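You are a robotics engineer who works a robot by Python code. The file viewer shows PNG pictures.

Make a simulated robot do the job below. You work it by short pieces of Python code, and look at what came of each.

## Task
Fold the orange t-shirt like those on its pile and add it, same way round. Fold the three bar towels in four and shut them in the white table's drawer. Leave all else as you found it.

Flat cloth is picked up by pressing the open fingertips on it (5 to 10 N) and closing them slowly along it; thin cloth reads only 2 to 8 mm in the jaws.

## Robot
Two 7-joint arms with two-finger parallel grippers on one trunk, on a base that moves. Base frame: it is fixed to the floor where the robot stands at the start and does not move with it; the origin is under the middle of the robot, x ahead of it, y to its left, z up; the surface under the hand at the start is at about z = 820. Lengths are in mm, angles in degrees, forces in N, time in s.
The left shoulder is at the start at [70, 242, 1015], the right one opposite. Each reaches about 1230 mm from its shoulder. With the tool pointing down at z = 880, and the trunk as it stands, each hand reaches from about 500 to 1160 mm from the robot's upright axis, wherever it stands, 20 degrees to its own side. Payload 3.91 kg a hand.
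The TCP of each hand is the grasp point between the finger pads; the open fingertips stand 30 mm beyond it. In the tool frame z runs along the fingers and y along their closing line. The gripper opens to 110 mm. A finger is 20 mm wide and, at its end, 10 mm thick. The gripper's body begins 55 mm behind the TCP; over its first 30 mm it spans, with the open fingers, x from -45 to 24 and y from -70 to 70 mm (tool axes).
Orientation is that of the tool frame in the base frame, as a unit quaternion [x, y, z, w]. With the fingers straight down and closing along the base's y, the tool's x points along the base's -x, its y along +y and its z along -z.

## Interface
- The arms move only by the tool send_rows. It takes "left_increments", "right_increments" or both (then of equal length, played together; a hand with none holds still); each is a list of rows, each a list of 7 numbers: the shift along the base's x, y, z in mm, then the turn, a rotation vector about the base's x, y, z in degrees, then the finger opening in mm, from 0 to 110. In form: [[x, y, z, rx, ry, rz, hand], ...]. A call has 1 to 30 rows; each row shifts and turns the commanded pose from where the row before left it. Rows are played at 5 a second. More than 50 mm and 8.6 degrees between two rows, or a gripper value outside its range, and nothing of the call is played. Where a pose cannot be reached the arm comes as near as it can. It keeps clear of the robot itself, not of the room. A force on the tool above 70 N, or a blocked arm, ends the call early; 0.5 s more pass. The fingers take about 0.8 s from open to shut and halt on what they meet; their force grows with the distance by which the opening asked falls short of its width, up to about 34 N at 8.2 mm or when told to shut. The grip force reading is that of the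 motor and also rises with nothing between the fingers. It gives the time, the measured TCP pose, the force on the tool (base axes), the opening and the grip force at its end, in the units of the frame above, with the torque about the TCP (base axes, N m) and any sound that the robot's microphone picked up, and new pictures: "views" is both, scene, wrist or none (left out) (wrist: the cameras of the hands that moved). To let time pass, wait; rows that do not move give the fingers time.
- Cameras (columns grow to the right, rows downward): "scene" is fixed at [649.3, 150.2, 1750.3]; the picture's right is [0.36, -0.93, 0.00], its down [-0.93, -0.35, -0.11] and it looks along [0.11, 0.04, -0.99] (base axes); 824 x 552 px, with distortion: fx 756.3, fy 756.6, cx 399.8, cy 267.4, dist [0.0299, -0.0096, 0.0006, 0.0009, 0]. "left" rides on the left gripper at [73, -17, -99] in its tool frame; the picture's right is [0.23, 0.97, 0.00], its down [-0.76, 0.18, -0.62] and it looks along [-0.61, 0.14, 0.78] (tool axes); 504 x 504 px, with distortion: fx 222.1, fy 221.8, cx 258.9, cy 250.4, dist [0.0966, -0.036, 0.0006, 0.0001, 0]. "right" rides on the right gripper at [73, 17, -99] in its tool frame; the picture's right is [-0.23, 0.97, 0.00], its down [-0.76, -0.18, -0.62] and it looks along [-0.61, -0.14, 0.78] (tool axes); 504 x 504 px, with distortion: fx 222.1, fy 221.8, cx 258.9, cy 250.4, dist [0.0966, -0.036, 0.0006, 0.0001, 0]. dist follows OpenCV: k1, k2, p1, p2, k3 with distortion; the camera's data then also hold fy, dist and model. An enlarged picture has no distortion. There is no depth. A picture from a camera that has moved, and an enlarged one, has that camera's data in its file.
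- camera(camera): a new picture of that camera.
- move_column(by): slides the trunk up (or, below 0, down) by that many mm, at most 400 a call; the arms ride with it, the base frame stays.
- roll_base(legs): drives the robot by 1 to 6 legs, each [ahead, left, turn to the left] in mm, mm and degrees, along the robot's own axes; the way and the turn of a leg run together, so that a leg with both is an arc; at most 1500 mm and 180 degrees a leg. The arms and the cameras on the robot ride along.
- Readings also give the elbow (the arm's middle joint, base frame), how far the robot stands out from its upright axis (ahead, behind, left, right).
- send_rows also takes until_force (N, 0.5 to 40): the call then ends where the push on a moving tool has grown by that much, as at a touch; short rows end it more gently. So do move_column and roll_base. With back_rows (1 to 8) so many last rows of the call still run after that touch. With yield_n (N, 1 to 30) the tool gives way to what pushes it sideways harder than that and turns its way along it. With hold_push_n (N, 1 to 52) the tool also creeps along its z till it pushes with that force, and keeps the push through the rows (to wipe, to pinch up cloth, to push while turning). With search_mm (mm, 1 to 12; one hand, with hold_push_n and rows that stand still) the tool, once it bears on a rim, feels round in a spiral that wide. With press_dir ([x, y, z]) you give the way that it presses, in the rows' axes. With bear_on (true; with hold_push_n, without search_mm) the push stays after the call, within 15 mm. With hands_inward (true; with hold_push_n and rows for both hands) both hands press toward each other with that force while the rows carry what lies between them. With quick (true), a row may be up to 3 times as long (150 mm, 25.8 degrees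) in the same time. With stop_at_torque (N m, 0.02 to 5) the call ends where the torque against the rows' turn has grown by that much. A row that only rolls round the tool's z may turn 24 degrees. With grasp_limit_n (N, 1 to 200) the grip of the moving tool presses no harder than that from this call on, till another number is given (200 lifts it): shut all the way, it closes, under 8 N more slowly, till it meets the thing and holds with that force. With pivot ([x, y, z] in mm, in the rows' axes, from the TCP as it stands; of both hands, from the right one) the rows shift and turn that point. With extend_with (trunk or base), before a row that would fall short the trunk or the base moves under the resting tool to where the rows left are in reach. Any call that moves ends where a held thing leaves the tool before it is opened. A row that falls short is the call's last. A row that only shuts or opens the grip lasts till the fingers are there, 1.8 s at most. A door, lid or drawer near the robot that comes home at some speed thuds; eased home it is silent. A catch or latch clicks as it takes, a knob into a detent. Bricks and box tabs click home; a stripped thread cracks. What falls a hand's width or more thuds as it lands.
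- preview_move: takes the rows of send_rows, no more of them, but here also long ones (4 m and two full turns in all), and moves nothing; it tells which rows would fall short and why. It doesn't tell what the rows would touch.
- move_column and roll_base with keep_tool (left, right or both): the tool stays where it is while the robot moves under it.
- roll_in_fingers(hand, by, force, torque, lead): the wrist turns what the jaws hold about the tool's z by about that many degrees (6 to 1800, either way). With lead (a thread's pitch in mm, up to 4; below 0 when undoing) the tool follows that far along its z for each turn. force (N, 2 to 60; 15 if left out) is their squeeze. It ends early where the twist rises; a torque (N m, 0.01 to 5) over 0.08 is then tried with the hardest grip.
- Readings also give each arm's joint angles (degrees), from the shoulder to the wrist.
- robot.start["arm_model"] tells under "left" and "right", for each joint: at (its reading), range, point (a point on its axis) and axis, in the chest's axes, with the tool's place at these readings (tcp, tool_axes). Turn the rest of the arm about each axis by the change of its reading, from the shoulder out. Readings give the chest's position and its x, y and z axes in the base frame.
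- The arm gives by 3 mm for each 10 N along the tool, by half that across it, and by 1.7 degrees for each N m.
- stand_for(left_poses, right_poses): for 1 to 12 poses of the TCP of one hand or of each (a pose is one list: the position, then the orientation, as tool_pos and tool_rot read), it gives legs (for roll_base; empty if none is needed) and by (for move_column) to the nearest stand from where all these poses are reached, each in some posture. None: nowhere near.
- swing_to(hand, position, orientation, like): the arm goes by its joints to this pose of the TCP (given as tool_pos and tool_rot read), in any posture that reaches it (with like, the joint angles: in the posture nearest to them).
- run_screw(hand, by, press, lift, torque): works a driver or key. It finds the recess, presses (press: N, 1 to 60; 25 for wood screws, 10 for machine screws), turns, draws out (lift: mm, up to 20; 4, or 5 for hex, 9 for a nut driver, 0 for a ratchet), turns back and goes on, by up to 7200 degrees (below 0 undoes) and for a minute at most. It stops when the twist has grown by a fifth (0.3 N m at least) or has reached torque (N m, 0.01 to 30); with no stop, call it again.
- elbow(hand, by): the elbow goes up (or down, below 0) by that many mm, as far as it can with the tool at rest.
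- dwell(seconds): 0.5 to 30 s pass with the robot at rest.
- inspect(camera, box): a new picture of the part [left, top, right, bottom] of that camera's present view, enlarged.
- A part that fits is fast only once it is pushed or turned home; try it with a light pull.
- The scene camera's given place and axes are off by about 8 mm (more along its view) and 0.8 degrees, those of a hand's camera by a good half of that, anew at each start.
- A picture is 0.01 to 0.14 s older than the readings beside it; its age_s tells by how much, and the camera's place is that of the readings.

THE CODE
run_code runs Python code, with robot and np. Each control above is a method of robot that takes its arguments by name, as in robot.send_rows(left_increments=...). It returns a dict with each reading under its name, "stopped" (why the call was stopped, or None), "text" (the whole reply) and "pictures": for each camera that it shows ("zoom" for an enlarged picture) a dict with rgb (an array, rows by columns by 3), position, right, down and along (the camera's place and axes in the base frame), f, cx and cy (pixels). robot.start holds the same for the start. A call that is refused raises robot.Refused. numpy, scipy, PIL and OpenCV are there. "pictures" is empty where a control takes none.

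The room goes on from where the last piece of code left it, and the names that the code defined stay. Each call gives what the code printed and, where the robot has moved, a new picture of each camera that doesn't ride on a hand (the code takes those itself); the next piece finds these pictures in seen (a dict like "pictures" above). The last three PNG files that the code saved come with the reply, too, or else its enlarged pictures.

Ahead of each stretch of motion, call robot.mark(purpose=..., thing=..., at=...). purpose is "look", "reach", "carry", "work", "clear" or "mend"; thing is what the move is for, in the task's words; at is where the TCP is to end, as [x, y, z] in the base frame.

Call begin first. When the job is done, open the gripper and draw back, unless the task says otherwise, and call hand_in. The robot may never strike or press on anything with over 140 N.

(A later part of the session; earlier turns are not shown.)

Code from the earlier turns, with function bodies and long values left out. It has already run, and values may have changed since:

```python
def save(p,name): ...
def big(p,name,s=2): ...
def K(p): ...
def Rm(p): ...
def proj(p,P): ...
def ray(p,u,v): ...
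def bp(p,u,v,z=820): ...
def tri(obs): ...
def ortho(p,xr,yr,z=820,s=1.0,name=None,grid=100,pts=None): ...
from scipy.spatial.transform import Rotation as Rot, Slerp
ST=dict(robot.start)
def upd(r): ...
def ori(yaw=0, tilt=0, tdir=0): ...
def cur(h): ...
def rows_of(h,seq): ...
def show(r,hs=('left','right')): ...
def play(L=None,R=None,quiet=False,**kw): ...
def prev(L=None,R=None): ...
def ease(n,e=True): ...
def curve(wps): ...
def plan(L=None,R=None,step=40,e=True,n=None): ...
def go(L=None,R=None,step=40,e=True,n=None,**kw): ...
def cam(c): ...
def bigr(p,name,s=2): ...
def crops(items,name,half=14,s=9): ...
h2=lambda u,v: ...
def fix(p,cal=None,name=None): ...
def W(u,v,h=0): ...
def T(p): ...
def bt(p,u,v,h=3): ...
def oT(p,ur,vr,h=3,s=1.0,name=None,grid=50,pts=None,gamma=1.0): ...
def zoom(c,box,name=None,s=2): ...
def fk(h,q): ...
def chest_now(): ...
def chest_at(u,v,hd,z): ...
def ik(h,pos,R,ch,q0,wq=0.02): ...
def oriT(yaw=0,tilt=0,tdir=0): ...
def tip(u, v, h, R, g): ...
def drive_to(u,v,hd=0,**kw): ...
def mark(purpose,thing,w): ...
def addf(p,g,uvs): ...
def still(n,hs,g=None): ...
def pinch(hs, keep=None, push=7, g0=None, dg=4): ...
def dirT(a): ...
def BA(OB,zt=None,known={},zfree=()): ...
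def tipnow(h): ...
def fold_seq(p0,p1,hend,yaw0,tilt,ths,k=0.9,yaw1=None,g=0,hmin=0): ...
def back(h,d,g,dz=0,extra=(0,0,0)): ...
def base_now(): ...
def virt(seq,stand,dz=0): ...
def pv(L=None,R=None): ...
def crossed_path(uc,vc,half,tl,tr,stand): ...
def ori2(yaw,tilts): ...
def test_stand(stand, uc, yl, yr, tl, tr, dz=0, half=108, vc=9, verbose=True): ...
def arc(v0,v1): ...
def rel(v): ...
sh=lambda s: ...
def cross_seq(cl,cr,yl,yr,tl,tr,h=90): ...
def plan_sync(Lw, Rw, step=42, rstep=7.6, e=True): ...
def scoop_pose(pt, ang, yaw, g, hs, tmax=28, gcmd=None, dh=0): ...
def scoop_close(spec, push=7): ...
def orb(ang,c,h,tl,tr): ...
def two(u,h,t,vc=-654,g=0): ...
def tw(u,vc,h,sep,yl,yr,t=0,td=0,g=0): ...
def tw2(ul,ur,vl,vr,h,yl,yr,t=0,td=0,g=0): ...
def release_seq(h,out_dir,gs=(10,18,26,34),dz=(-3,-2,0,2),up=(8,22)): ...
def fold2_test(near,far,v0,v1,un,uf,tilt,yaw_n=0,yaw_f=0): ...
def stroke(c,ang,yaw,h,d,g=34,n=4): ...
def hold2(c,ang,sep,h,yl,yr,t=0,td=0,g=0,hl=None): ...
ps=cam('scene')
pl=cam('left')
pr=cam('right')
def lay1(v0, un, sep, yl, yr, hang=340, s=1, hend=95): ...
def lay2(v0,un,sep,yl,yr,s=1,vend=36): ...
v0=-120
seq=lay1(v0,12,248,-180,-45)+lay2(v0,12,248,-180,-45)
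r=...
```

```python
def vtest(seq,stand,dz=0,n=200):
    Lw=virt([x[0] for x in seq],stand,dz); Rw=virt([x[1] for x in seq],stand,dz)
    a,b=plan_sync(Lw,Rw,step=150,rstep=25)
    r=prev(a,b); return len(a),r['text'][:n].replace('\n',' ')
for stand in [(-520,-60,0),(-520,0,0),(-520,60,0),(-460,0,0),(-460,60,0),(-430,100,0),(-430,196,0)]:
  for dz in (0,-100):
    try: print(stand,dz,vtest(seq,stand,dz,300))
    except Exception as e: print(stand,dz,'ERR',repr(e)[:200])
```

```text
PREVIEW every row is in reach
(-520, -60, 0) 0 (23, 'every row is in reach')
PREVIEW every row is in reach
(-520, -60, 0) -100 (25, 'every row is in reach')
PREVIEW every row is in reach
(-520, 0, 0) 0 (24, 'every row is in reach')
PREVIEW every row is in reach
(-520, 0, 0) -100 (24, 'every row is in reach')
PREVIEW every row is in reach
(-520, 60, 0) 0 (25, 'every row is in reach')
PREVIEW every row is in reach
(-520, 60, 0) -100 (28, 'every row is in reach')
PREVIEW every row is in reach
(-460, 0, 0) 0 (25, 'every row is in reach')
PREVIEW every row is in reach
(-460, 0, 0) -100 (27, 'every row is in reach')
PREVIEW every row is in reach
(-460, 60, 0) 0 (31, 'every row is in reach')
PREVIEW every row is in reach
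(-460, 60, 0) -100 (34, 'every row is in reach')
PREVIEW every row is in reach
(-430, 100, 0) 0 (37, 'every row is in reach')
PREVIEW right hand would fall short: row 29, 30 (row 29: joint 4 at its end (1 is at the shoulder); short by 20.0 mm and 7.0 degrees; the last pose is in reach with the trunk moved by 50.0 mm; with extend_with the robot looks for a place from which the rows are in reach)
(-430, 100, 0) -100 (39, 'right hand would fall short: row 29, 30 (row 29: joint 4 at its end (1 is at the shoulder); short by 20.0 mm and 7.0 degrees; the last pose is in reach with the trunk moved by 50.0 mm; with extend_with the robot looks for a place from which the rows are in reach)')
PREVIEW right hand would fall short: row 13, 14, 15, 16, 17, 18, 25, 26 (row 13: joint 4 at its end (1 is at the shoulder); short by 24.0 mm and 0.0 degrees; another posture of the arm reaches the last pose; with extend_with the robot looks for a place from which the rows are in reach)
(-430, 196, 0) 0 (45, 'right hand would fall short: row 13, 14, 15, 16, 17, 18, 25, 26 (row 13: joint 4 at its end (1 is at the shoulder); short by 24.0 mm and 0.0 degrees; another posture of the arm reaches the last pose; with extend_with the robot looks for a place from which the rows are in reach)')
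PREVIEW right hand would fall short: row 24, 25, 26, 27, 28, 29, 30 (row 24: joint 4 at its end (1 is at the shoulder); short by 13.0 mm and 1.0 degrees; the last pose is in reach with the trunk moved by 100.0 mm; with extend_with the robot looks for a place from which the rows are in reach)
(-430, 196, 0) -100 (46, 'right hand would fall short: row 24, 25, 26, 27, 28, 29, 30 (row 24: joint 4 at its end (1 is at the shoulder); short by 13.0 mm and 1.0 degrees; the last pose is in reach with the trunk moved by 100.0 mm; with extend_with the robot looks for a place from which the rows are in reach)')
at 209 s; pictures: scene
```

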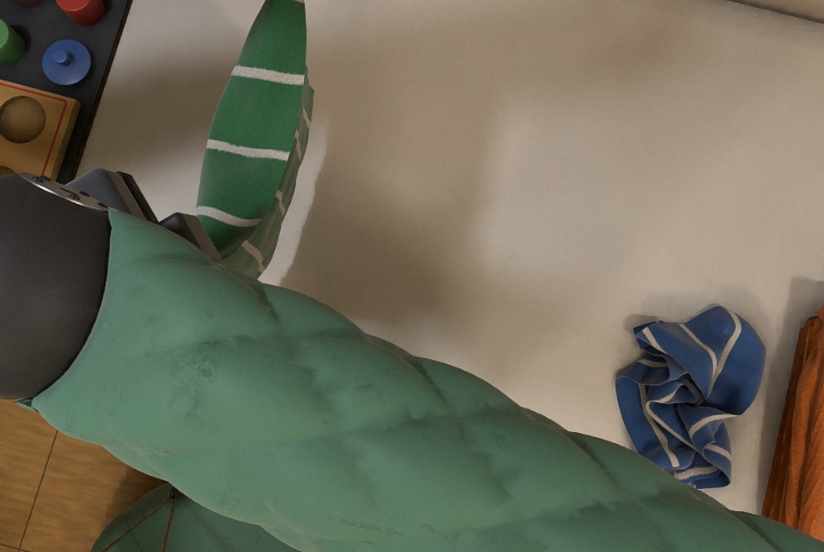

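```python
def oriC(tilt,conv=0,yaw=-90):
    return oriT(yaw,tilt,0)*Rot.from_euler('y',conv,degrees=True)
for c in (8,-8):
    R=oriC(85,c); print(c,np.round(Rot.from_euler('z',-5.85,degrees=True).apply(R.as_matrix().T),2))
def cl2(u,vl,vr,h,tilt,g=0,conv=8):
    return (tip(u,vl,h,oriC(tilt,-conv),g),tip(u,vr,h,oriC(tilt,conv),g))
vl,vr=45,-80
seq2=[tw2(260,12,-84,-84,60,-180,-45,0,0),cl2(-30,vl,vr,90,50,50),cl2(-45,vl,vr,0,82,50),cl2(-3,vl,vr,0,82,50),cl2(10,vl,vr,50,65),cl2(60,vl,vr,100,35),cl2(125,vl,vr,120,5),cl2(200,vl,vr,80,-20),cl2(250,vl,vr,12,-30)]
for stand in [(-520,-10,0),(-580,-10,0)]:
  for dz in (0,-100):
    try: vtest(seq2,stand,dz,300)
    except Exception as e: print(stand,dz,'ERR',repr(e)[:200])
for px in [(474,103),(480,150),(515,210),(565,250),(610,286),(650,310),(678,323)]: print(np.round(bt(pr,*h2(*px),h=65)))
```

```text
8 [[-0.1  1.   0. ]
 [ 0.1 -0.   1. ]
 [ 1.   0.1 -0.1]]
-8 [[ 0.1  1.  -0. ]
 [ 0.1 -0.   1. ]
 [ 1.  -0.1 -0.1]]
PREVIEW left hand would fall short: row 14, 15, 16, 17, 18, 19, 20, 21 (row 14: joint 4 at its end (1 is at the shoulder); short by 32.0 mm and 11.0 degrees; another posture of the arm reaches the last pose; with extend_with the robot looks for a place from which the rows are in reach)
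right hand would fall short: row 12, 13, 14, 15, 16, 17, 18, 19, 20, 21, 22 (row 12: joint 4 at its end (1 is at the shoulder); short by 8.0 mm and 7.0 degrees; another posture of the arm reaches the last pose; with extend_with the robot looks for a place from which the rows are in reach)
PREVIEW left hand would fall short: row 12, 13, 14, 15, 16, 17, 18, 19, 20, 21, 22 (row 12: joint 4 at its end (1 is at the shoulder); short by 10.0 mm and 2.0 degrees; another posture of the arm reaches the last pose; with extend_with the robot looks for a place from which the rows are in reach)
right hand would fall short: row 10, 11, 12, 13, 14, 15, 16, 17, 18, 19, 20, 21, 22 (row 10: joint 4 at its end (1 is at the shoulder); short by 9.0 mm and 8.0 degrees; another posture of the arm reaches the last pose; with extend_with the robot looks for a place from which the rows are in reach)
PREVIEW left hand would fall short: row 15, 16 (row 15: joint 4 at its end (1 is at the shoulder); short by 8.0 mm and 4.0 degrees; another posture of the arm reaches the last pose; with extend_with the robot looks for a place from which the rows are in reach)
right hand would fall short: row 15, 16, 17, 18, 19, 20, 21 (row 15: joint 4 at its end (1 is at the shoulder); short by 9.0 mm and 8.0 degrees; another posture of the arm reaches the last pose; with extend_with the robot looks for a place from which the rows are in reach)
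PREVIEW left hand would fall short: row 13, 14, 15, 16, 17, 18, 19, 20 (row 13: joint 4 at its end (1 is at the shoulder); short by 7.0 mm and 2.0 degrees; another posture of the arm reaches the last pose; with extend_with the robot looks for a place from which the rows are in reach)
right hand would fall short: row 13, 14, 15, 16, 17, 18, 19, 20 (row 13: joint 4 at its end (1 is at the shoulder); short by 12.0 mm and 9.0 degrees; another posture of the arm reaches the last pose; with extend_with the robot looks for a place from which the rows are in reach)
[153. 168.  65.]
[169. 146.  65.]
[215. 127.  65.]
[272. 125.  65.]
[332. 122.  65.]
[386. 125.  65.]
[424. 130.  65.]
at 209 s; pictures: scene
```

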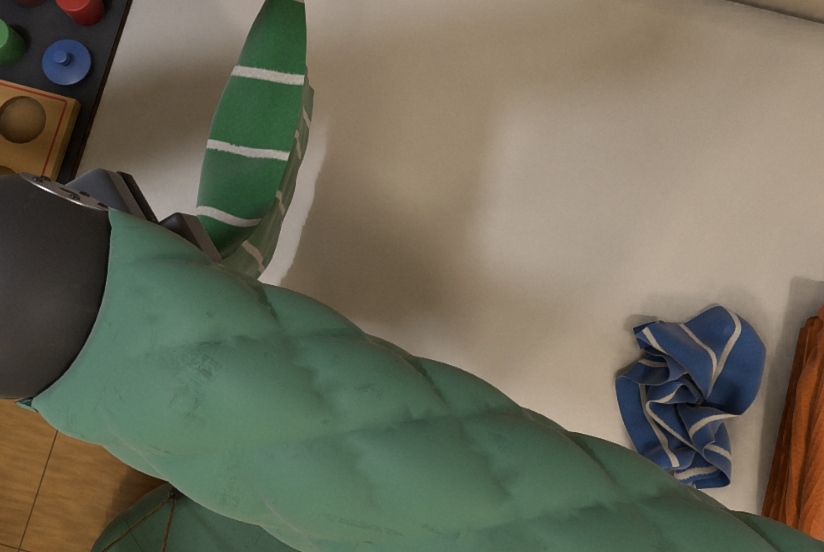

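```python
import io,contextlib
def vt(seq,stand,dz=0,n=160):
    with contextlib.redirect_stdout(io.StringIO()):
        try: k,t=vtest(seq,stand,dz,1000)
        except Exception as e: return 'ERR'+repr(e)[:100]
    return k,' | '.join(x[:n] for x in t.replace('right hand would','\nR').replace('left hand would','\nL').split('\n') if x)
for stand in [(-520,-10,0),(-580,-10,0),(-620,-10,0)]:
  for dz in (0,80,160):
    print(stand,dz,vt(seq2,stand,dz,110),' LAY',vt(seq,stand,dz,110))
```

```text
(-520, -10, 0) 0 (56, 'L fall short: row 14, 15, 16, 17, 18, 19, 20, 21 (row 14: joint 4 at its end (1 is at the shoulder); short by  | R fall short: row 12, 13, 14, 15, 16, 17, 18, 19, 20, 21, 22 (row 12: joint 4 at its end (1 is at the shoulder')  LAY (25, 'every row is in reach')
(-520, -10, 0) 80 (60, 'L fall short: row 16 (row 16: joint 4 at its end (1 is at the shoulder); short by 15.0 mm and 7.0 degrees; ano | R fall short: row 15, 16, 17, 18, 19, 20, 21, 22 (row 15: joint 4, 5 at its end (1 is at the shoulder); short ')  LAY (25, 'every row is in reach')
(-520, -10, 0) 160 (63, 'R fall short: row 14, 15, 16, 17, 18, 19, 20, 21, 22, 23 (row 14: joint 5 at its end (1 is at the shoulder); s')  LAY (27, 'every row is in reach')
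(-580, -10, 0) 0 (56, 'L fall short: row 15, 16 (row 15: joint 4 at its end (1 is at the shoulder); short by 8.0 mm and 4.0 degrees;  | R fall short: row 15, 16, 17, 18, 19, 20, 21 (row 15: joint 4 at its end (1 is at the shoulder); short by 9.0 ')  LAY (23, 'every row is in reach')
(-580, -10, 0) 80 (60, 'R fall short: row 16, 17, 18, 19, 20, 21, 22 (row 16: joint 5 at its end (1 is at the shoulder); short by 15.0')  LAY (26, 'every row is in reach')
(-580, -10, 0) 160 (63, 'R fall short: row 15, 16, 17, 18, 19, 20, 21, 22, 23 (row 15: joint 5 at its end (1 is at the shoulder); short')  LAY (26, 'every row is in reach')
(-620, -10, 0) 0 (56, 'R fall short: row 16, 17, 18, 19, 20, 21 (row 16: joint 5 at its end (1 is at the shoulder); short by 7.0 mm a')  LAY (23, 'every row is in reach')
(-620, -10, 0) 80 (60, 'R fall short: row 16, 17, 18, 19, 20, 21, 22 (row 16: joint 5 at its end (1 is at the shoulder); short by 13.0')  LAY (26, 'every row is in reach')
(-620, -10, 0) 160 (63, 'R fall short: row 15, 16, 17, 18, 19, 20, 21, 22, 23 (row 15: joint 5 at its end (1 is at the shoulder); short')  LAY (26, 'every row is in reach')
at 209 s; pictures: scene
```

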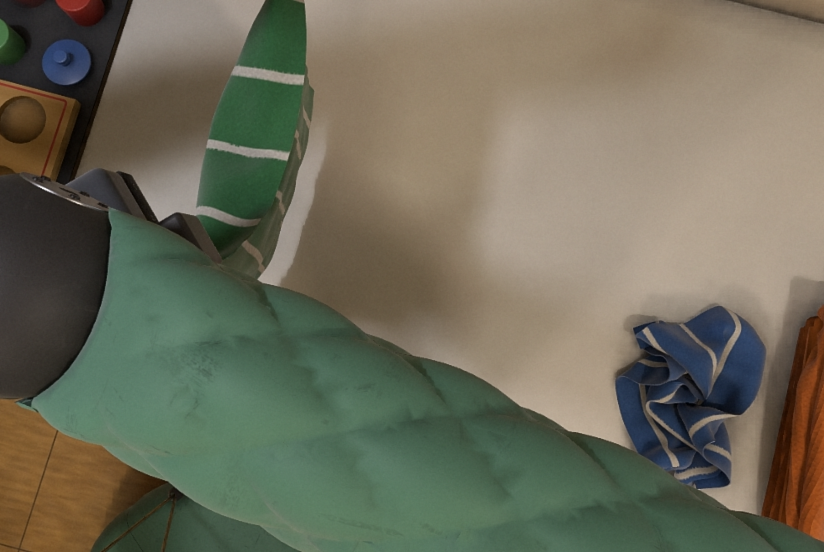

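```python
print([ (j['range']) for j in robot.start['arm_model']['right']['joints']] if 'joints' in robot.start['arm_model']['right'] else robot.start['arm_model']['right'].keys())
def s2f(t,vl=45,vr=-80,conv=8):
    return [tw2(260,12,-84,-84,60,-180,-45,0,0),cl2(-35,vl,vr,60,t-25,50,conv),cl2(-42,vl,vr,0,t,50,conv),cl2(-3,vl,vr,0,t,50,conv),cl2(10,vl,vr,50,t-12,0,conv),cl2(60,vl,vr,100,30,0,conv),cl2(125,vl,vr,120,5,0,conv),cl2(200,vl,vr,80,-20,0,conv),cl2(250,vl,vr,12,-30,0,conv)]
for stand in [(-520,-10,0),(-580,-10,0),(-620,-10,0)]:
  for dz in (-150,-60,0,80):
    print(stand,dz,[ (t,vt(s2f(t),stand,dz,62)[1].replace('fall short: ','')) for t in (60,70)])
```

```text
dict_keys(['at', 'range', 'point', 'axis', 'slides', 'tcp', 'tool_axes'])
(-520, -10, 0) -150 [(60, 'L row 13, 14, 15, 16, 17, 18, 19, 20, 21 (row 13:  | R row 11, 12, 13, 14, 15, 16, 17, 18, 19, 20, 21 ('), (70, 'L row 13, 14, 15, 16, 17, 18, 19, 20, 21 (row 13:  | R row 10, 11, 12, 13, 14, 15, 16, 17, 18, 19, 20, ')]
(-520, -10, 0) -60 [(60, 'L row 14, 15, 16, 17, 18, 19, 20, 21 (row 14: join | R row 13, 14, 15, 16, 17, 18, 19, 20, 21 (row 13: '), (70, 'L row 14, 15, 16, 17, 18, 19, 20, 21, 22 (row 14:  | R row 11, 12, 13, 14, 15, 16, 17, 18, 19, 20, 21, ')]
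(-520, -10, 0) 0 [(60, 'L row 15, 16, 17, 18, 19, 20 (row 15: joint 4 at i | R row 14, 15, 16, 17, 18, 19, 20, 21 (row 14: join'), (70, 'L row 15, 16, 17, 18, 19, 21 (row 15: joint 4 at i | R row 13, 14, 15, 16, 17, 18, 19, 20, 21, 22 (row ')]
(-520, -10, 0) 80 [(60, 'R row 18, 19, 20, 21, 22 (row 18: joint 3, 4, 5 at'), (70, 'R row 16, 17, 18, 19, 20, 21, 22 (row 16: joint 3,')]
(-580, -10, 0) -150 [(60, 'L row 15, 16, 17, 18, 19, 20 (row 15: joint 4 at i | R row 15, 16, 17, 18, 19, 20 (row 15: joint 4 at i'), (70, 'L row 14, 15, 16, 17, 18, 19, 20 (row 14: joint 4  | R row 13, 14, 15, 16, 17, 18, 19, 20 (row 13: join')]
(-580, -10, 0) -60 [(60, 'L row 17, 18 (row 17: joint 4 at its end (1 is at  | R row 16, 17, 18, 19 (row 16: joint 4 at its end ('), (70, 'L row 15, 16, 17, 18 (row 15: joint 4 at its end ( | R row 14, 15, 16, 17, 18, 19, 20 (row 14: joint 4 ')]
(-580, -10, 0) 0 [(60, 'R row 18, 19, 20, 21 (row 18: joint 3, 4, 5 at its'), (70, 'R row 17, 18, 19, 20, 21 (row 17: joint 4, 5 at it')]
(-580, -10, 0) 80 [(60, 'R row 18, 19, 20, 21 (row 18: joint 5 at its end ('), (70, 'R row 17, 18, 19, 20, 21, 22 (row 17: joint 3, 5 a')]
(-620, -10, 0) -150 [(60, 'L row 17, 18 (row 17: joint 4 at its end (1 is at  | R row 16, 17, 18 (row 16: joint 4 at its end (1 is'), (70, 'L row 16, 17 (row 16: joint 4 at its end (1 is at  | R row 15, 16, 17, 18 (row 15: joint 4 at its end (')]
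(-620, -10, 0) -60 [(60, 'R row 18, 19 (row 18: joint 3, 4, 5 at its end (1 '), (70, 'R row 17, 18, 19, 20 (row 17: joint 4, 5 at its en')]
(-620, -10, 0) 0 [(60, 'R row 18, 19, 20, 21 (row 18: joint 5 at its end ('), (70, 'R row 17, 18, 19, 20, 21 (row 17: joint 5 at its e')]
(-620, -10, 0) 80 [(60, 'R row 18, 19, 20, 21 (row 18: joint 5 at its end ('), (70, 'R row 17, 18, 19, 20, 21, 22 (row 17: joint 5 at i')]
at 209 s; pictures: scene
```

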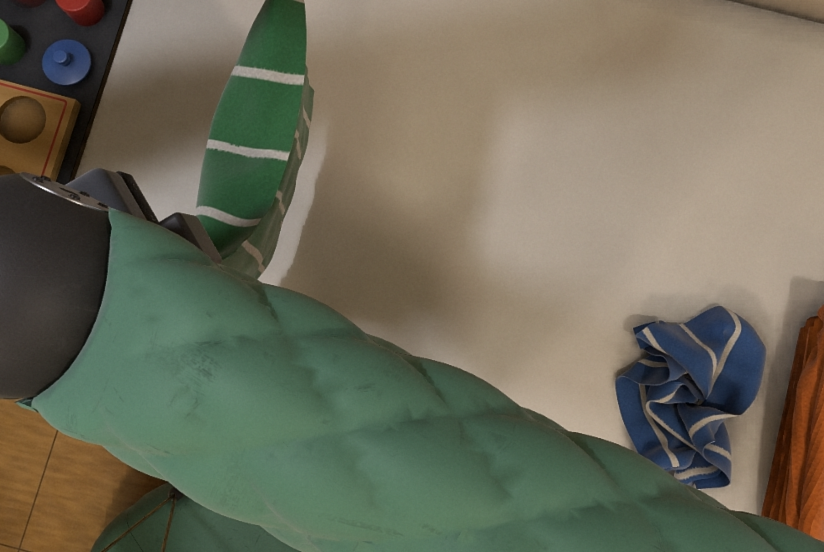

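```python
for h in ('left','right'): print(h,robot.start['arm_model'][h]['range'],robot.start['arm_model'][h]['at'])
ch=chest_at(-600,-10,0,1217)
print(type(ch))
for h,i in (('left',0),('right',1)):
    q=np.array(ST[h+'_joint angles'],float)
    for w in s2f(80):
        try:
            out=ik(h,w[i][0],w[i][1],ch,q)
            print(h,np.round(T(w[i][0])),[np.round(o,0) if hasattr(o,'__len__') else round(float(o),1) for o in out])
            q=out[0]
        except Exception as e: print('ERR',e); break
```

```text
left [[-66.0, 170.0], [-23.0, 147.0], [-147.0, 147.0], [2.0, 144.0], [-164.0, 164.0], [-115.0, 115.0], [-172.0, 172.0]] [146.45, 78.93, -124.6, 118.31, 108.3, -103.59, 38.43]
right [[-66.0, 170.0], [-23.0, 147.0], [-147.0, 147.0], [2.0, 144.0], [-164.0, 164.0], [-115.0, 115.0], [-172.0, 172.0]] [111.82, 42.72, -91.94, 105.13, -71.38, 97.96, -116.5]
<class 'tuple'>
left [260. -84.  90.] [array([  83.,   15.,  -93.,   77.,   85.,  -84., -117.]), 0.0, array([[ -53.,  259., 1218.],
       [ -61.,  345., 1219.],
       [  89.,  403., 1202.],
       [ 453.,  505., 1158.],
       [ 571.,  393., 1138.],
       [ 757.,  111., 1100.],
       [ 757.,  111., 1045.]])]
left [-59.  49.  77.] [array([ 33.,  39., -67., 142.,  -4., -90., -18.]), 0.0, array([[ -53.,  259., 1218.],
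       [ -61.,  345., 1219.],
       [  -4.,  455., 1114.],
       [ 158.,  688.,  860.],
       [ 213.,  536.,  891.],
       [ 269.,  221., 1005.],
       [ 315.,  218.,  974.]])]
left [-71.  49.   5.] [array([ 26.,  42., -79., 134., -45., -77.,  -7.]), 0.0, array([[ -53.,  259., 1218.],
       [ -61.,  345., 1219.],
       [ -19.,  459., 1111.],
       [  99.,  701.,  843.],
       [ 154.,  547.,  827.],
       [ 227.,  217.,  858.],
       [ 281.,  215.,  848.]])]
left [-32.  49.   5.] [array([ 28.,  42., -77., 131., -41., -74.,  -6.]), 0.0, array([[ -53.,  259., 1218.],
       [ -61.,  345., 1219.],
       [ -14.,  459., 1113.],
       [ 118.,  699.,  849.],
       [ 180.,  549.,  832.],
       [ 265.,  221.,  858.],
       [ 319.,  219.,  848.]])]
left [-18.  49.  61.] [array([ 35.,  41., -73., 136., -19., -81., -14.]), 0.0, array([[ -53.,  259., 1218.],
       [ -61.,  345., 1219.],
       [  -3.,  459., 1119.],
       [ 160.,  701.,  874.],
       [ 220.,  548.,  882.],
       [ 291.,  224.,  952.],
       [ 342.,  221.,  931.]])]
left [ 45.  49. 126.] [array([ 46.,  35., -56., 129.,  37., -98., -22.]), 0.0, array([[ -53.,  259., 1218.],
       [ -61.,  345., 1219.],
       [  25.,  448., 1127.],
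       [ 255.,  665.,  916.],
       [ 335.,  531.,  968.],
       [ 433.,  238., 1109.],
       [ 461.,  233., 1061.]])]
left [122.  49. 150.] [array([  55.,   30.,  -53.,  110.,   65., -105.,  -26.]), 0.0, array([[ -53.,  259., 1218.],
       [ -61.,  345., 1219.],
       [  45.,  438., 1139.],
       [ 321.,  631.,  962.],
       [ 428.,  518., 1015.],
       [ 587.,  254., 1157.],
       [ 593.,  247., 1103.]])]
left [210.  49. 108.] [array([  63.,   24.,  -61.,   83.,   85., -109.,  -33.]), 0.0, array([[ -53.,  259., 1218.],
       [ -61.,  345., 1219.],
       [  63.,  426., 1153.],
       [ 377.,  586., 1010.],
       [ 515.,  500., 1029.],
       [ 755.,  271., 1105.],
       [ 737.,  262., 1053.]])]
left [265.  49.  38.] [array([  67.,   19.,  -69.,   63.,   92., -108.,  -43.]), 0.0, array([[ -53.,  259., 1218.],
       [ -61.,  345., 1219.],
       [  74.,  412., 1159.],
       [ 408.,  536., 1027.],
       [ 559.,  472., 1014.],
       [ 839.,  280., 1021.],
       [ 812.,  269.,  973.]])]
right [ 12. -84.  90.] [array([  98.,   37., -114.,  121.,  -94.,   71.,  -51.]), 0.0, array([[ -21.,  -51., 1218.],
       [ -12., -137., 1218.],
       [ 126., -220., 1236.],
       [ 468., -384., 1268.],
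       [ 507., -235., 1212.],
       [ 510.,   86., 1100.],
       [ 510.,   86., 1045.]])]
right [-59. -84.  77.] [array([ 112.,   15., -147.,  142., -164.,   82.,   58.]), 8.9, array([[ -21.,  -51., 1218.],
       [ -12., -137., 1218.],
       [ 136., -165., 1277.],
       [ 498., -207., 1389.],
       [ 453., -117., 1259.],
       [ 289.,   47., 1011.],
       [ 333.,   56.,  978.]])]
right [-71. -84.   5.] [array([  96.,    5., -147.,  134., -164.,  114.,   63.]), 54.5, array([[ -21.,  -51., 1218.],
       [ -12., -137., 1218.],
       [ 149., -136., 1235.],
       [ 529., -112., 1246.],
       [ 457.,  -35., 1120.],
       [ 243.,   99.,  893.],
       [ 295.,   97.,  876.]])]
right [-32. -84.   5.] [array([  98.,    7., -147.,  131., -164.,  109.,   62.]), 55.6, array([[ -21.,  -51., 1218.],
       [ -12., -137., 1218.],
       [ 148., -140., 1241.],
       [ 528., -125., 1265.],
       [ 470.,  -43., 1135.],
       [ 282.,  103.,  894.],
       [ 335.,  102.,  877.]])]
right [-18. -84.  61.] [array([ 108.,   11., -147.,  136., -164.,   92.,   59.]), 30.3, array([[ -21.,  -51., 1218.],
       [ -12., -137., 1218.],
       [ 141., -154., 1268.],
       [ 510., -172., 1359.],
       [ 468.,  -84., 1226.],
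       [ 310.,   75.,  972.],
       [ 359.,   79.,  947.]])]
right [ 45. -84. 126.] [array([ 119.,   29., -137.,  129., -130.,   48.,   25.]), 0.0, array([[ -21.,  -51., 1218.],
       [ -12., -137., 1218.],
       [ 119., -203., 1286.],
       [ 448., -332., 1429.],
       [ 474., -206., 1327.],
       [ 452.,   53., 1109.],
       [ 478.,   63., 1062.]])]
right [122. -84. 150.] [array([ 109.,   34., -122.,  111.,  -83.,   56.,  -19.]), 0.0, array([[ -21.,  -51., 1218.],
       [ -12., -137., 1218.],
       [ 123., -214., 1263.],
       [ 459., -366., 1357.],
       [ 531., -231., 1297.],
       [ 606.,   69., 1157.],
       [ 610.,   77., 1103.]])]
right [210. -84. 108.] [array([  97.,   27., -114.,   84.,  -59.,   77.,  -41.]), 0.0, array([[ -21.,  -51., 1218.],
       [ -12., -137., 1218.],
       [ 138., -196., 1236.],
       [ 502., -302., 1266.],
       [ 611., -190., 1218.],
       [ 774.,   86., 1105.],
       [ 754.,   92., 1054.]])]
right [265. -84.  38.] [array([  89.,   20., -113.,   64.,  -54.,   87.,  -51.]), 0.0, array([[ -21.,  -51., 1218.],
       [ -12., -137., 1218.],
       [ 146., -176., 1215.],
       [ 521., -232., 1195.],
       [ 649., -143., 1144.],
       [ 858.,   95., 1021.],
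       [ 830.,   99.,  973.]])]
at 209 s; pictures: none, as the robot has not moved
```

```python
mark('carry','green bar towel',W(12,-135,370))
r=drive_to(-610,-15,0)
print(base_now(),tipnow('left'),tipnow('right'))
v0=-120
seq=lay1(v0-15,12,248,-180,-45,hang=340)
Lw=[x[0] for x in seq]; Rw=[x[1] for x in seq]
a,b=plan_sync(Lw,Rw,step=30)
print(len(a),prev(a,b)['text'][:100])
ps=cam('scene'); pr=cam('right'); pl=cam('left')
big(ps,'s.png'); big(pr,'r.png'); big(pl,'l.png')
```

```text
leg [-181.4437811075424, -210.99320323724334, -0.15000000000000568] now [-608.8  -16.8    0. ] -0.04999999999999982 None
(np.float64(-608.7866215265566), np.float64(-16.83744191619334), -0.04999999999999982) [ 242.7 -106.7  407. ] [  -4.4 -106.1  407.6]
PREVIEW every row is in reach
19 every row is in reach
at 214 s; pictures: scene, s.png, r.png, l.png
```

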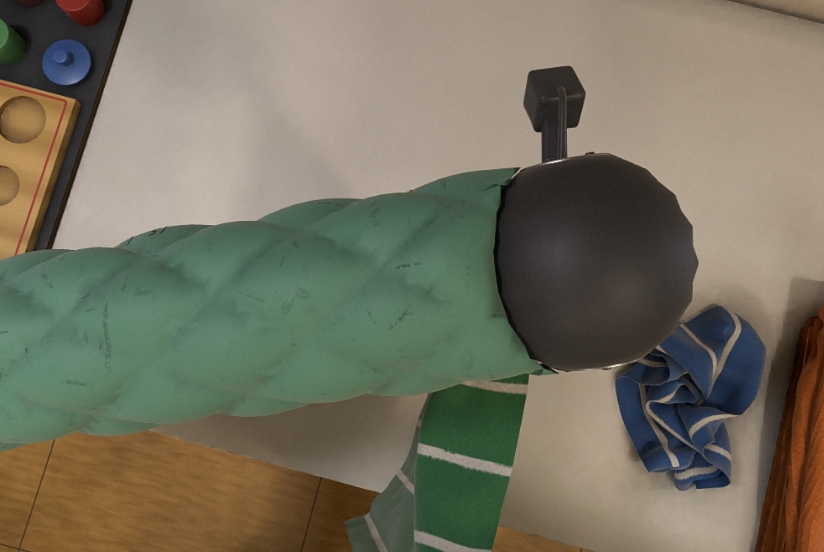

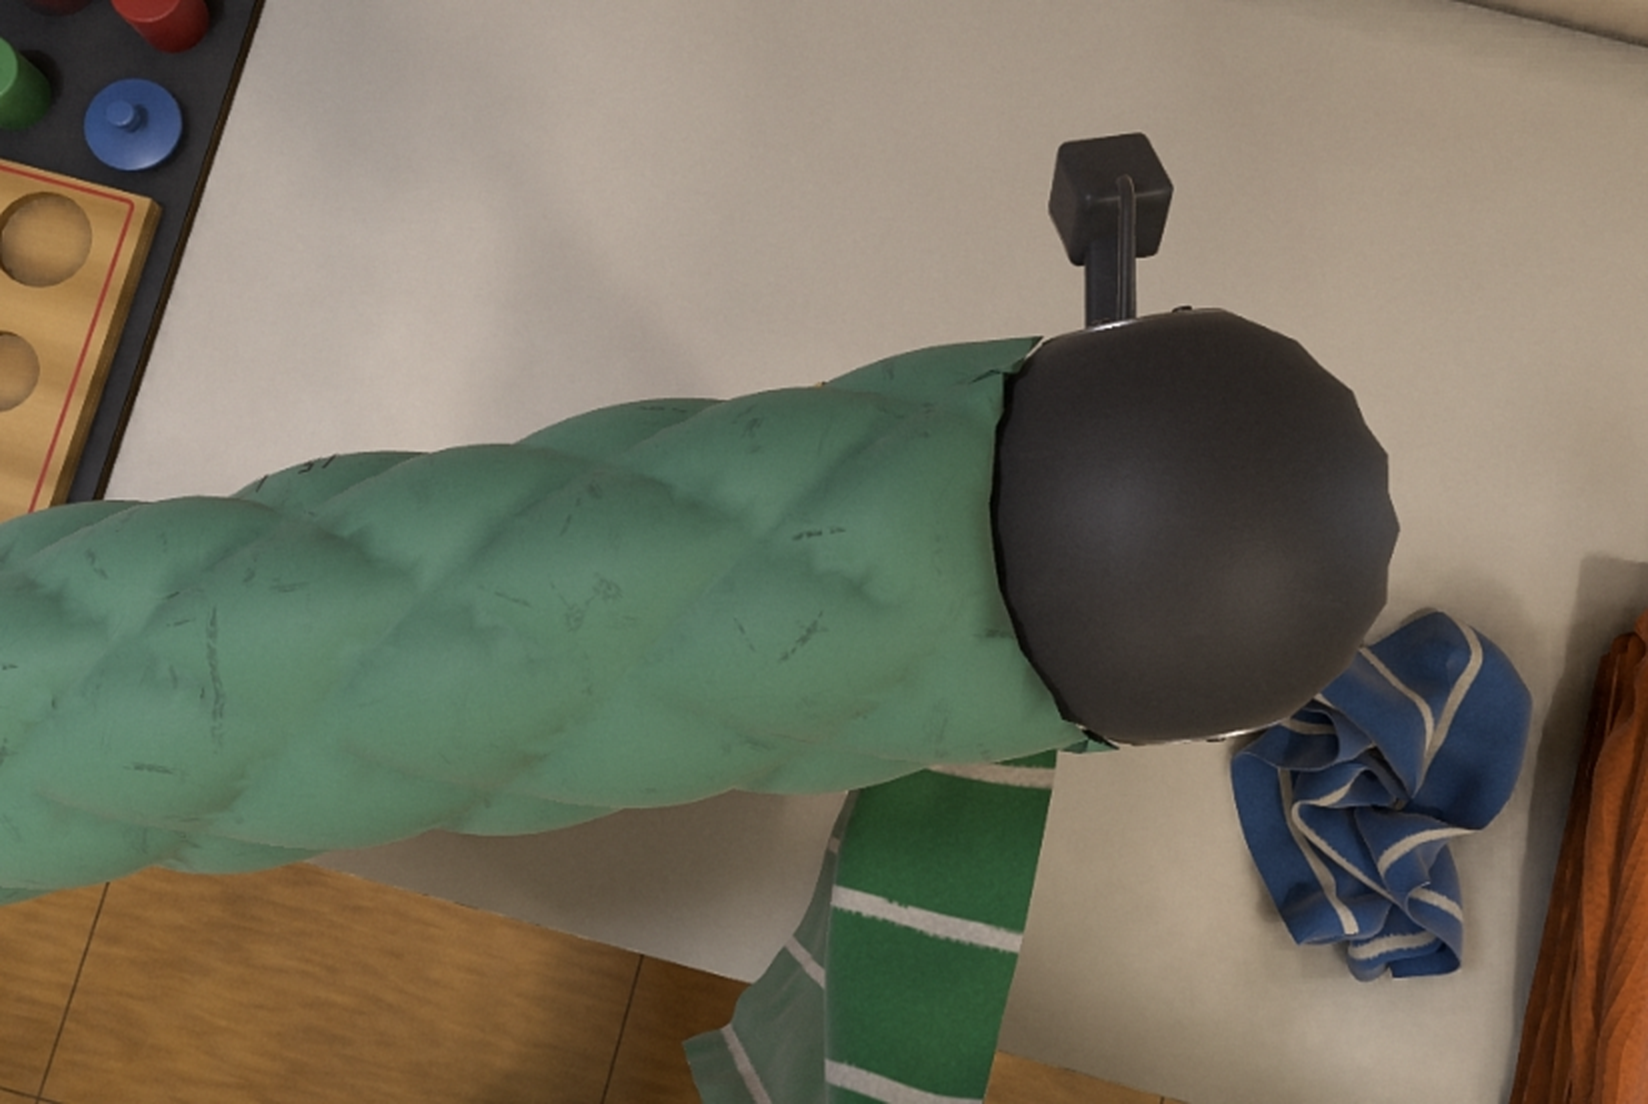

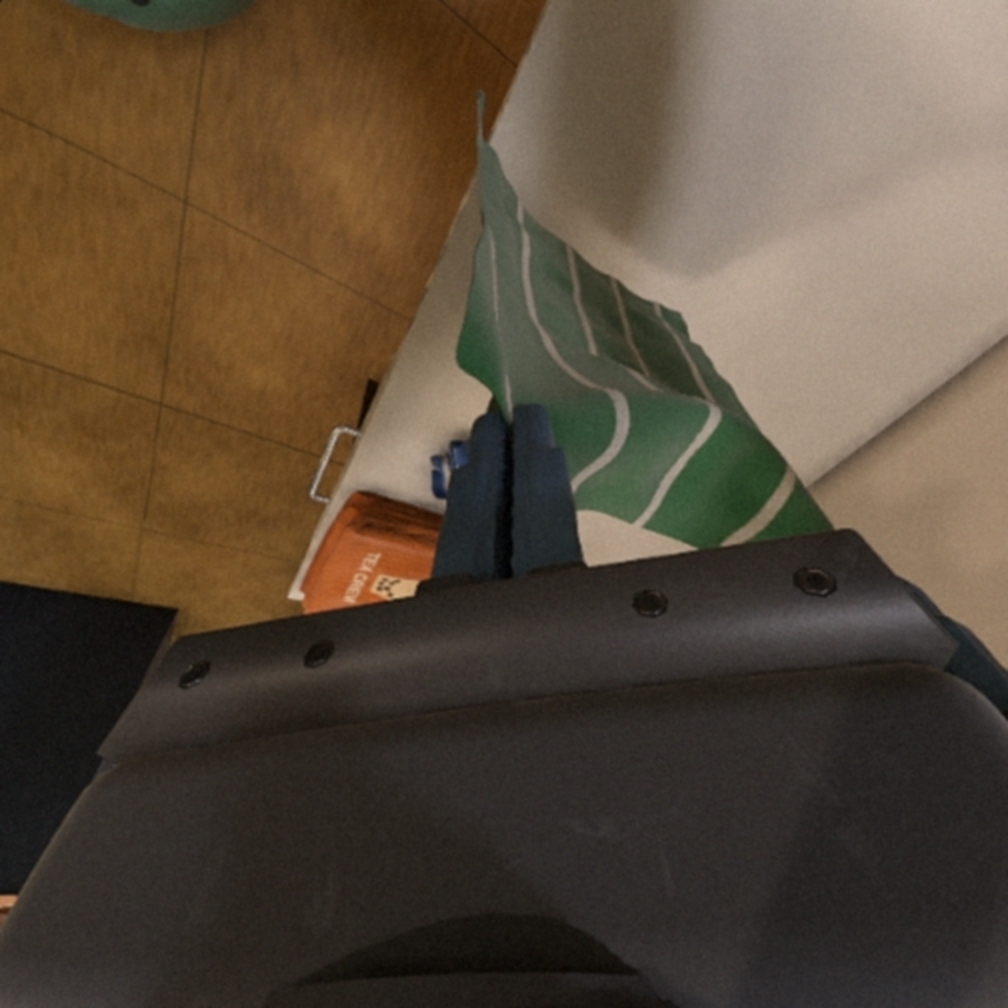

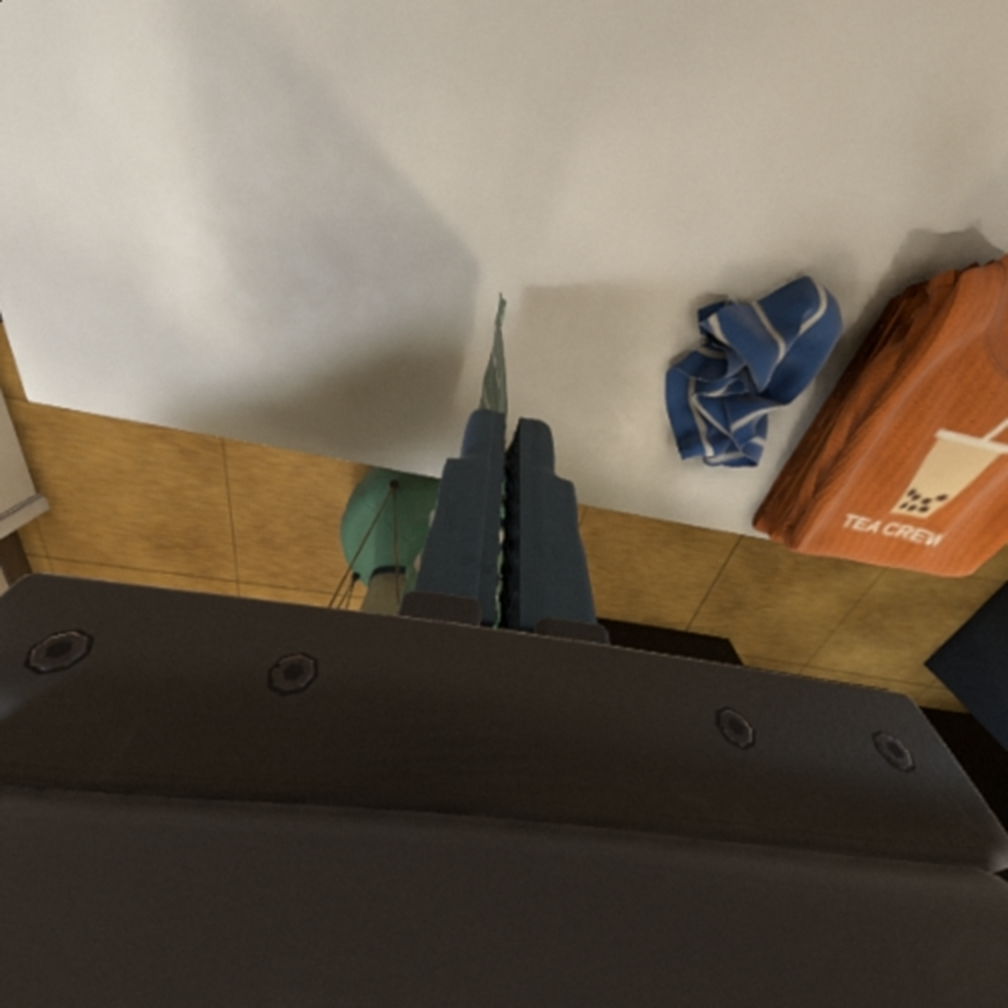

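```python
r=tri([(fix(ps),*h2(686,1042)),(fix(pr),*h2(481,92))]); print('near bottom',T(r[0]),r[1])
r=tri([(fix(pl),*h2(501,295)),(fix(pr),*h2(680,313))]); print('far bottom',T(r[0]),r[1])
for sp,rp in [((724,1028),None),((786,938),(520,207))]:
    if rp: r=tri([(fix(ps),*h2(*sp)),(fix(pr),*h2(*rp))]); print(T(r[0]),r[1])
for px in [(320,865),(640,952),(748,982),(1010,1054),(1160,1096)]: print('edge',np.round(bt(ps,*h2(*px),h=0),1))
for px in [(545,5),(495,130),(420,300)]: print('edge R',np.round(bt(pr,*h2(*px),h=0),1))
for px in [(30,402),(225,438),(585,505),(750,535)]: print('edge L',np.round(bt(pl,*h2(*px),h=0),1))
```

```text
near bottom [-24.8 -36.5  73. ] [2.035169644012438, 2.035169644012434]
far bottom [243.8 -89.3  57.7] [11.64036395962638, 11.640363959626413]
[ 40.2 -78.8  62.7] [5.126795346265699, 5.1267953462657285]
edge [  3.4 205.    0. ]
edge [2.4 6.2 0. ]
edge [  1.9 -60.8   0. ]
edge [   1.3 -221.9    0. ]
edge [   0.8 -313.3    0. ]
edge R [ 0.8 32.1  0. ]
edge R [  3.5 -53.    0. ]
edge R [   1.1 -219.6    0. ]
edge L [  2.4 398.6   0. ]
edge L [  1.7 197.2   0. ]
edge L [  -0.7 -270.6    0. ]
edge L [  -1.2 -520.4    0. ]
at 214 s; pictures: none, as the robot has not moved
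```

```python
def lay1(v0,un,sep,yl,yr,hang=340,s=1,hend=95,t=0):
    pts=[(v0-s*8,hang+25),(v0+s*18,hang+2),(v0+s*58,hang-16),(v0+s*108,hang-52),(v0+s*170,hang-112),(v0+s*238,hang-182),(v0+s*298,hend)]
    return [tw2(un+sep,un,v,v,h,yl,yr,t,0) for v,h in pts]
seq=lay1(-125,15,248,-180,-45,hang=343,t=4)
mark('work','green bar towel',seq[-1][1])
a,b=plan_sync([x[0] for x in seq],[x[1] for x in seq],step=28)
print(len(a))
r=play(a,b)
ps=cam('scene'); pr=cam('right'); pl=cam('left')
oT(ps,(-80,380),(-260,300),h=2,s=2,name='o.png'); big(pr,'r.png'); big(pl,'l.png')
```

```text
19
t 218.8 stopped None
  left [731.6, 367.2, 944.9] F [0.1, -0.4, -0.1] open 2.7 gf 5.0 J [85.8, 39.5, -91.6, 91.2, 83.2, -82.9, -127.6] elb [335.0, 696.0, 1184.0]
  right [485.8, 341.6, 944.8] F [0.5, 0.0, -0.6] open 2.7 gf 2.9 J [100.9, 8.2, -109.3, 106.1, -88.9, 70.6, -38.5] elb [512.0, -133.0, 1308.0]
  >> left joints allow a turn about the tool's z of: [40.0, -300.0] | right joints allow a turn about the tool's z of: [210.0, -130.0]
at 219 s; pictures: scene, o.png, r.png, l.png
```

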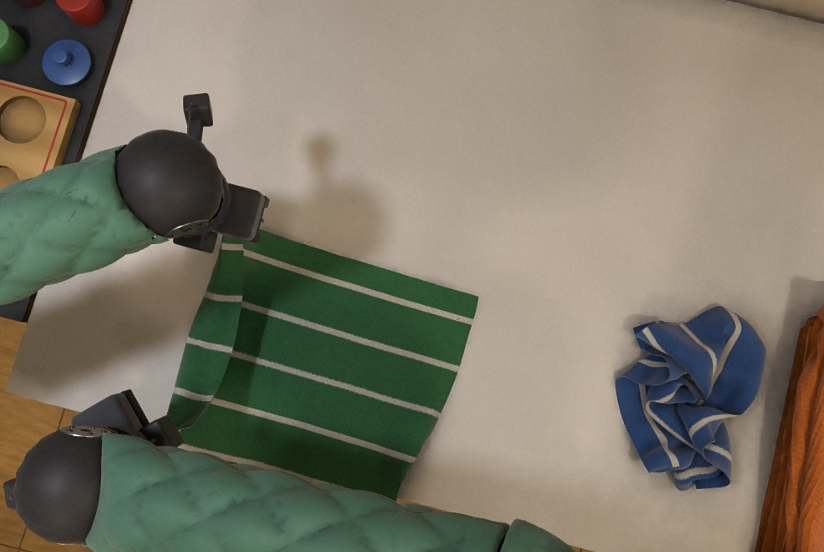

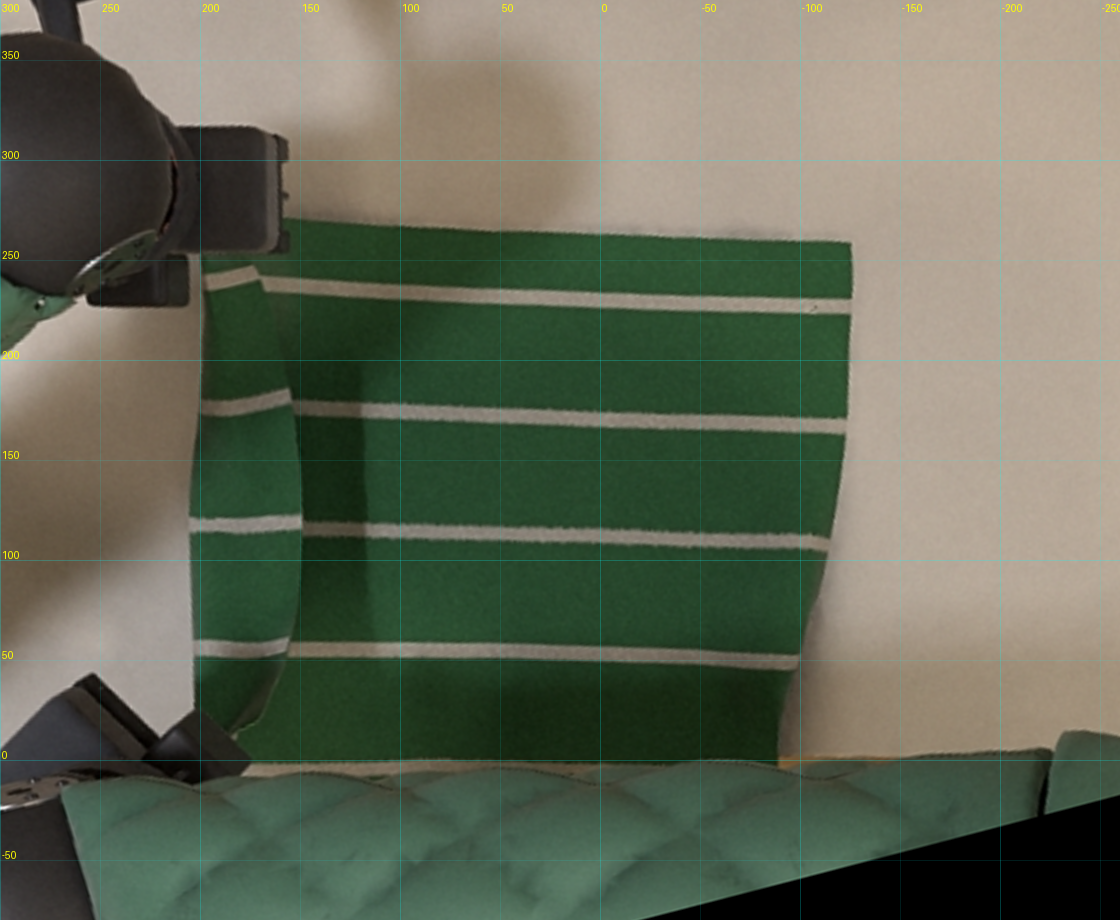

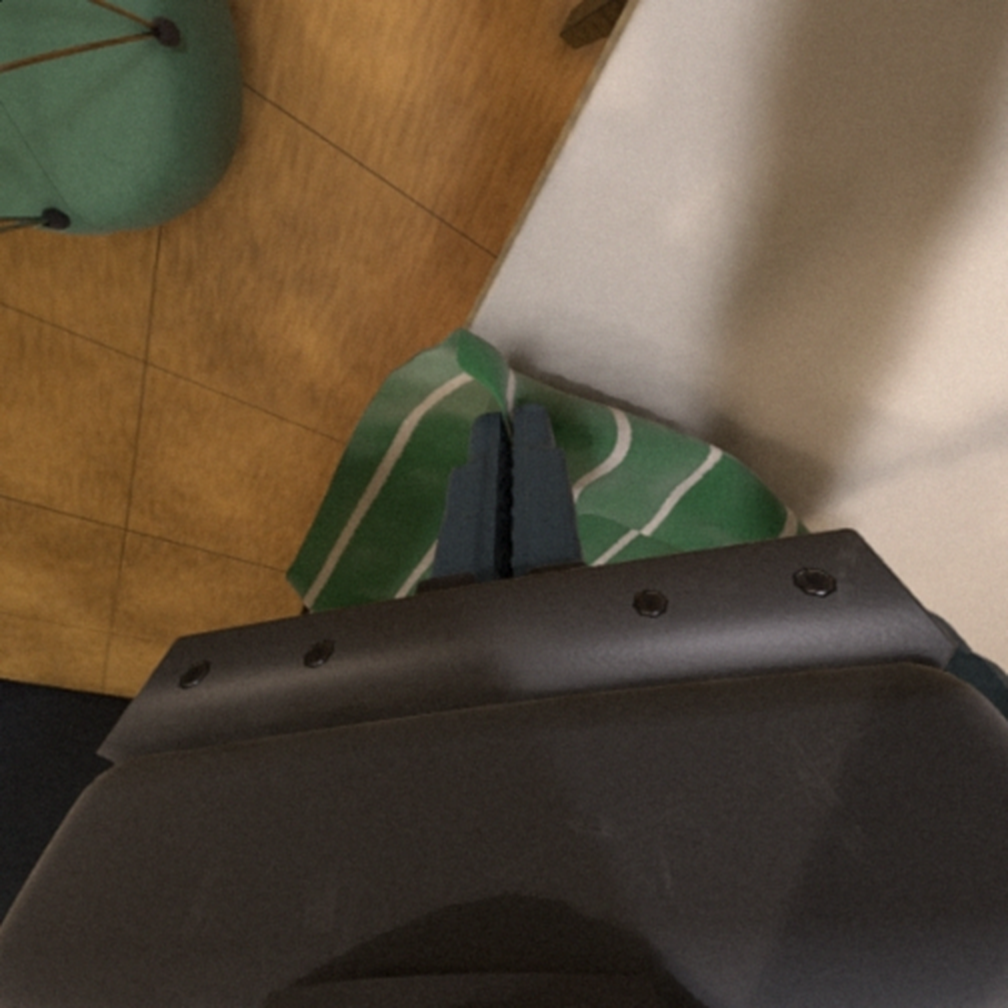

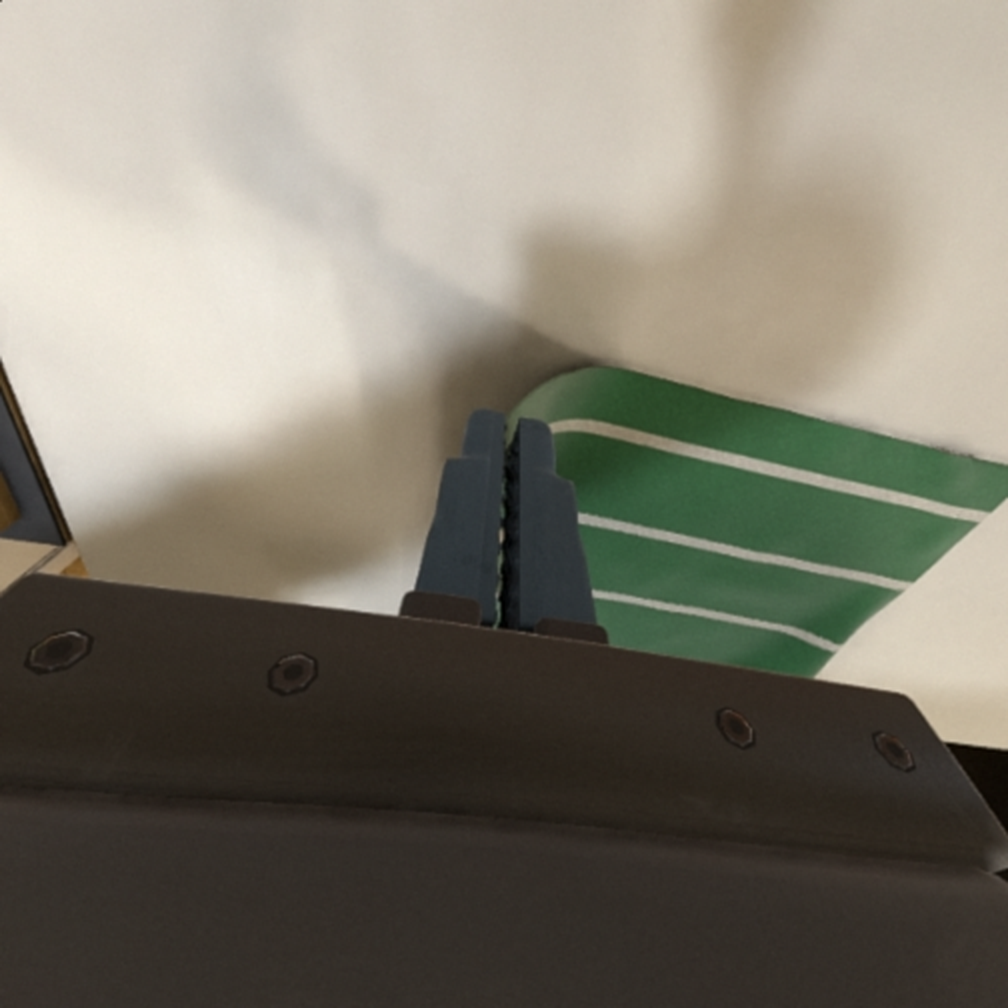

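```python
z1=zoom('scene',[360,380,500,520],'z1.png')
z2=zoom('right',[125,240,215,330],'z2.png')
z3=zoom('left',[384,215,504,350],'z3.png')
for px in [(287,577),(305,606),(345,445),(385,378)]: print(np.round(bt(pr,*h2(*px),h=0),1),np.round(bt(pr,*h2(*px),h=-10),1))
```

```text
[-25.7 -67.9   0. ] [-25.4 -81.5 -10. ]
[ -5.1 -97.6   0. ] [  -3.8 -112.5  -10. ]
[-27.4  65.4   0. ] [-27.1  57.8 -10. ]
[-22.9 116.5   0. ] [-22.4 111.1 -10. ]
at 219 s; pictures: z1.png, z2.png, z3.png
```

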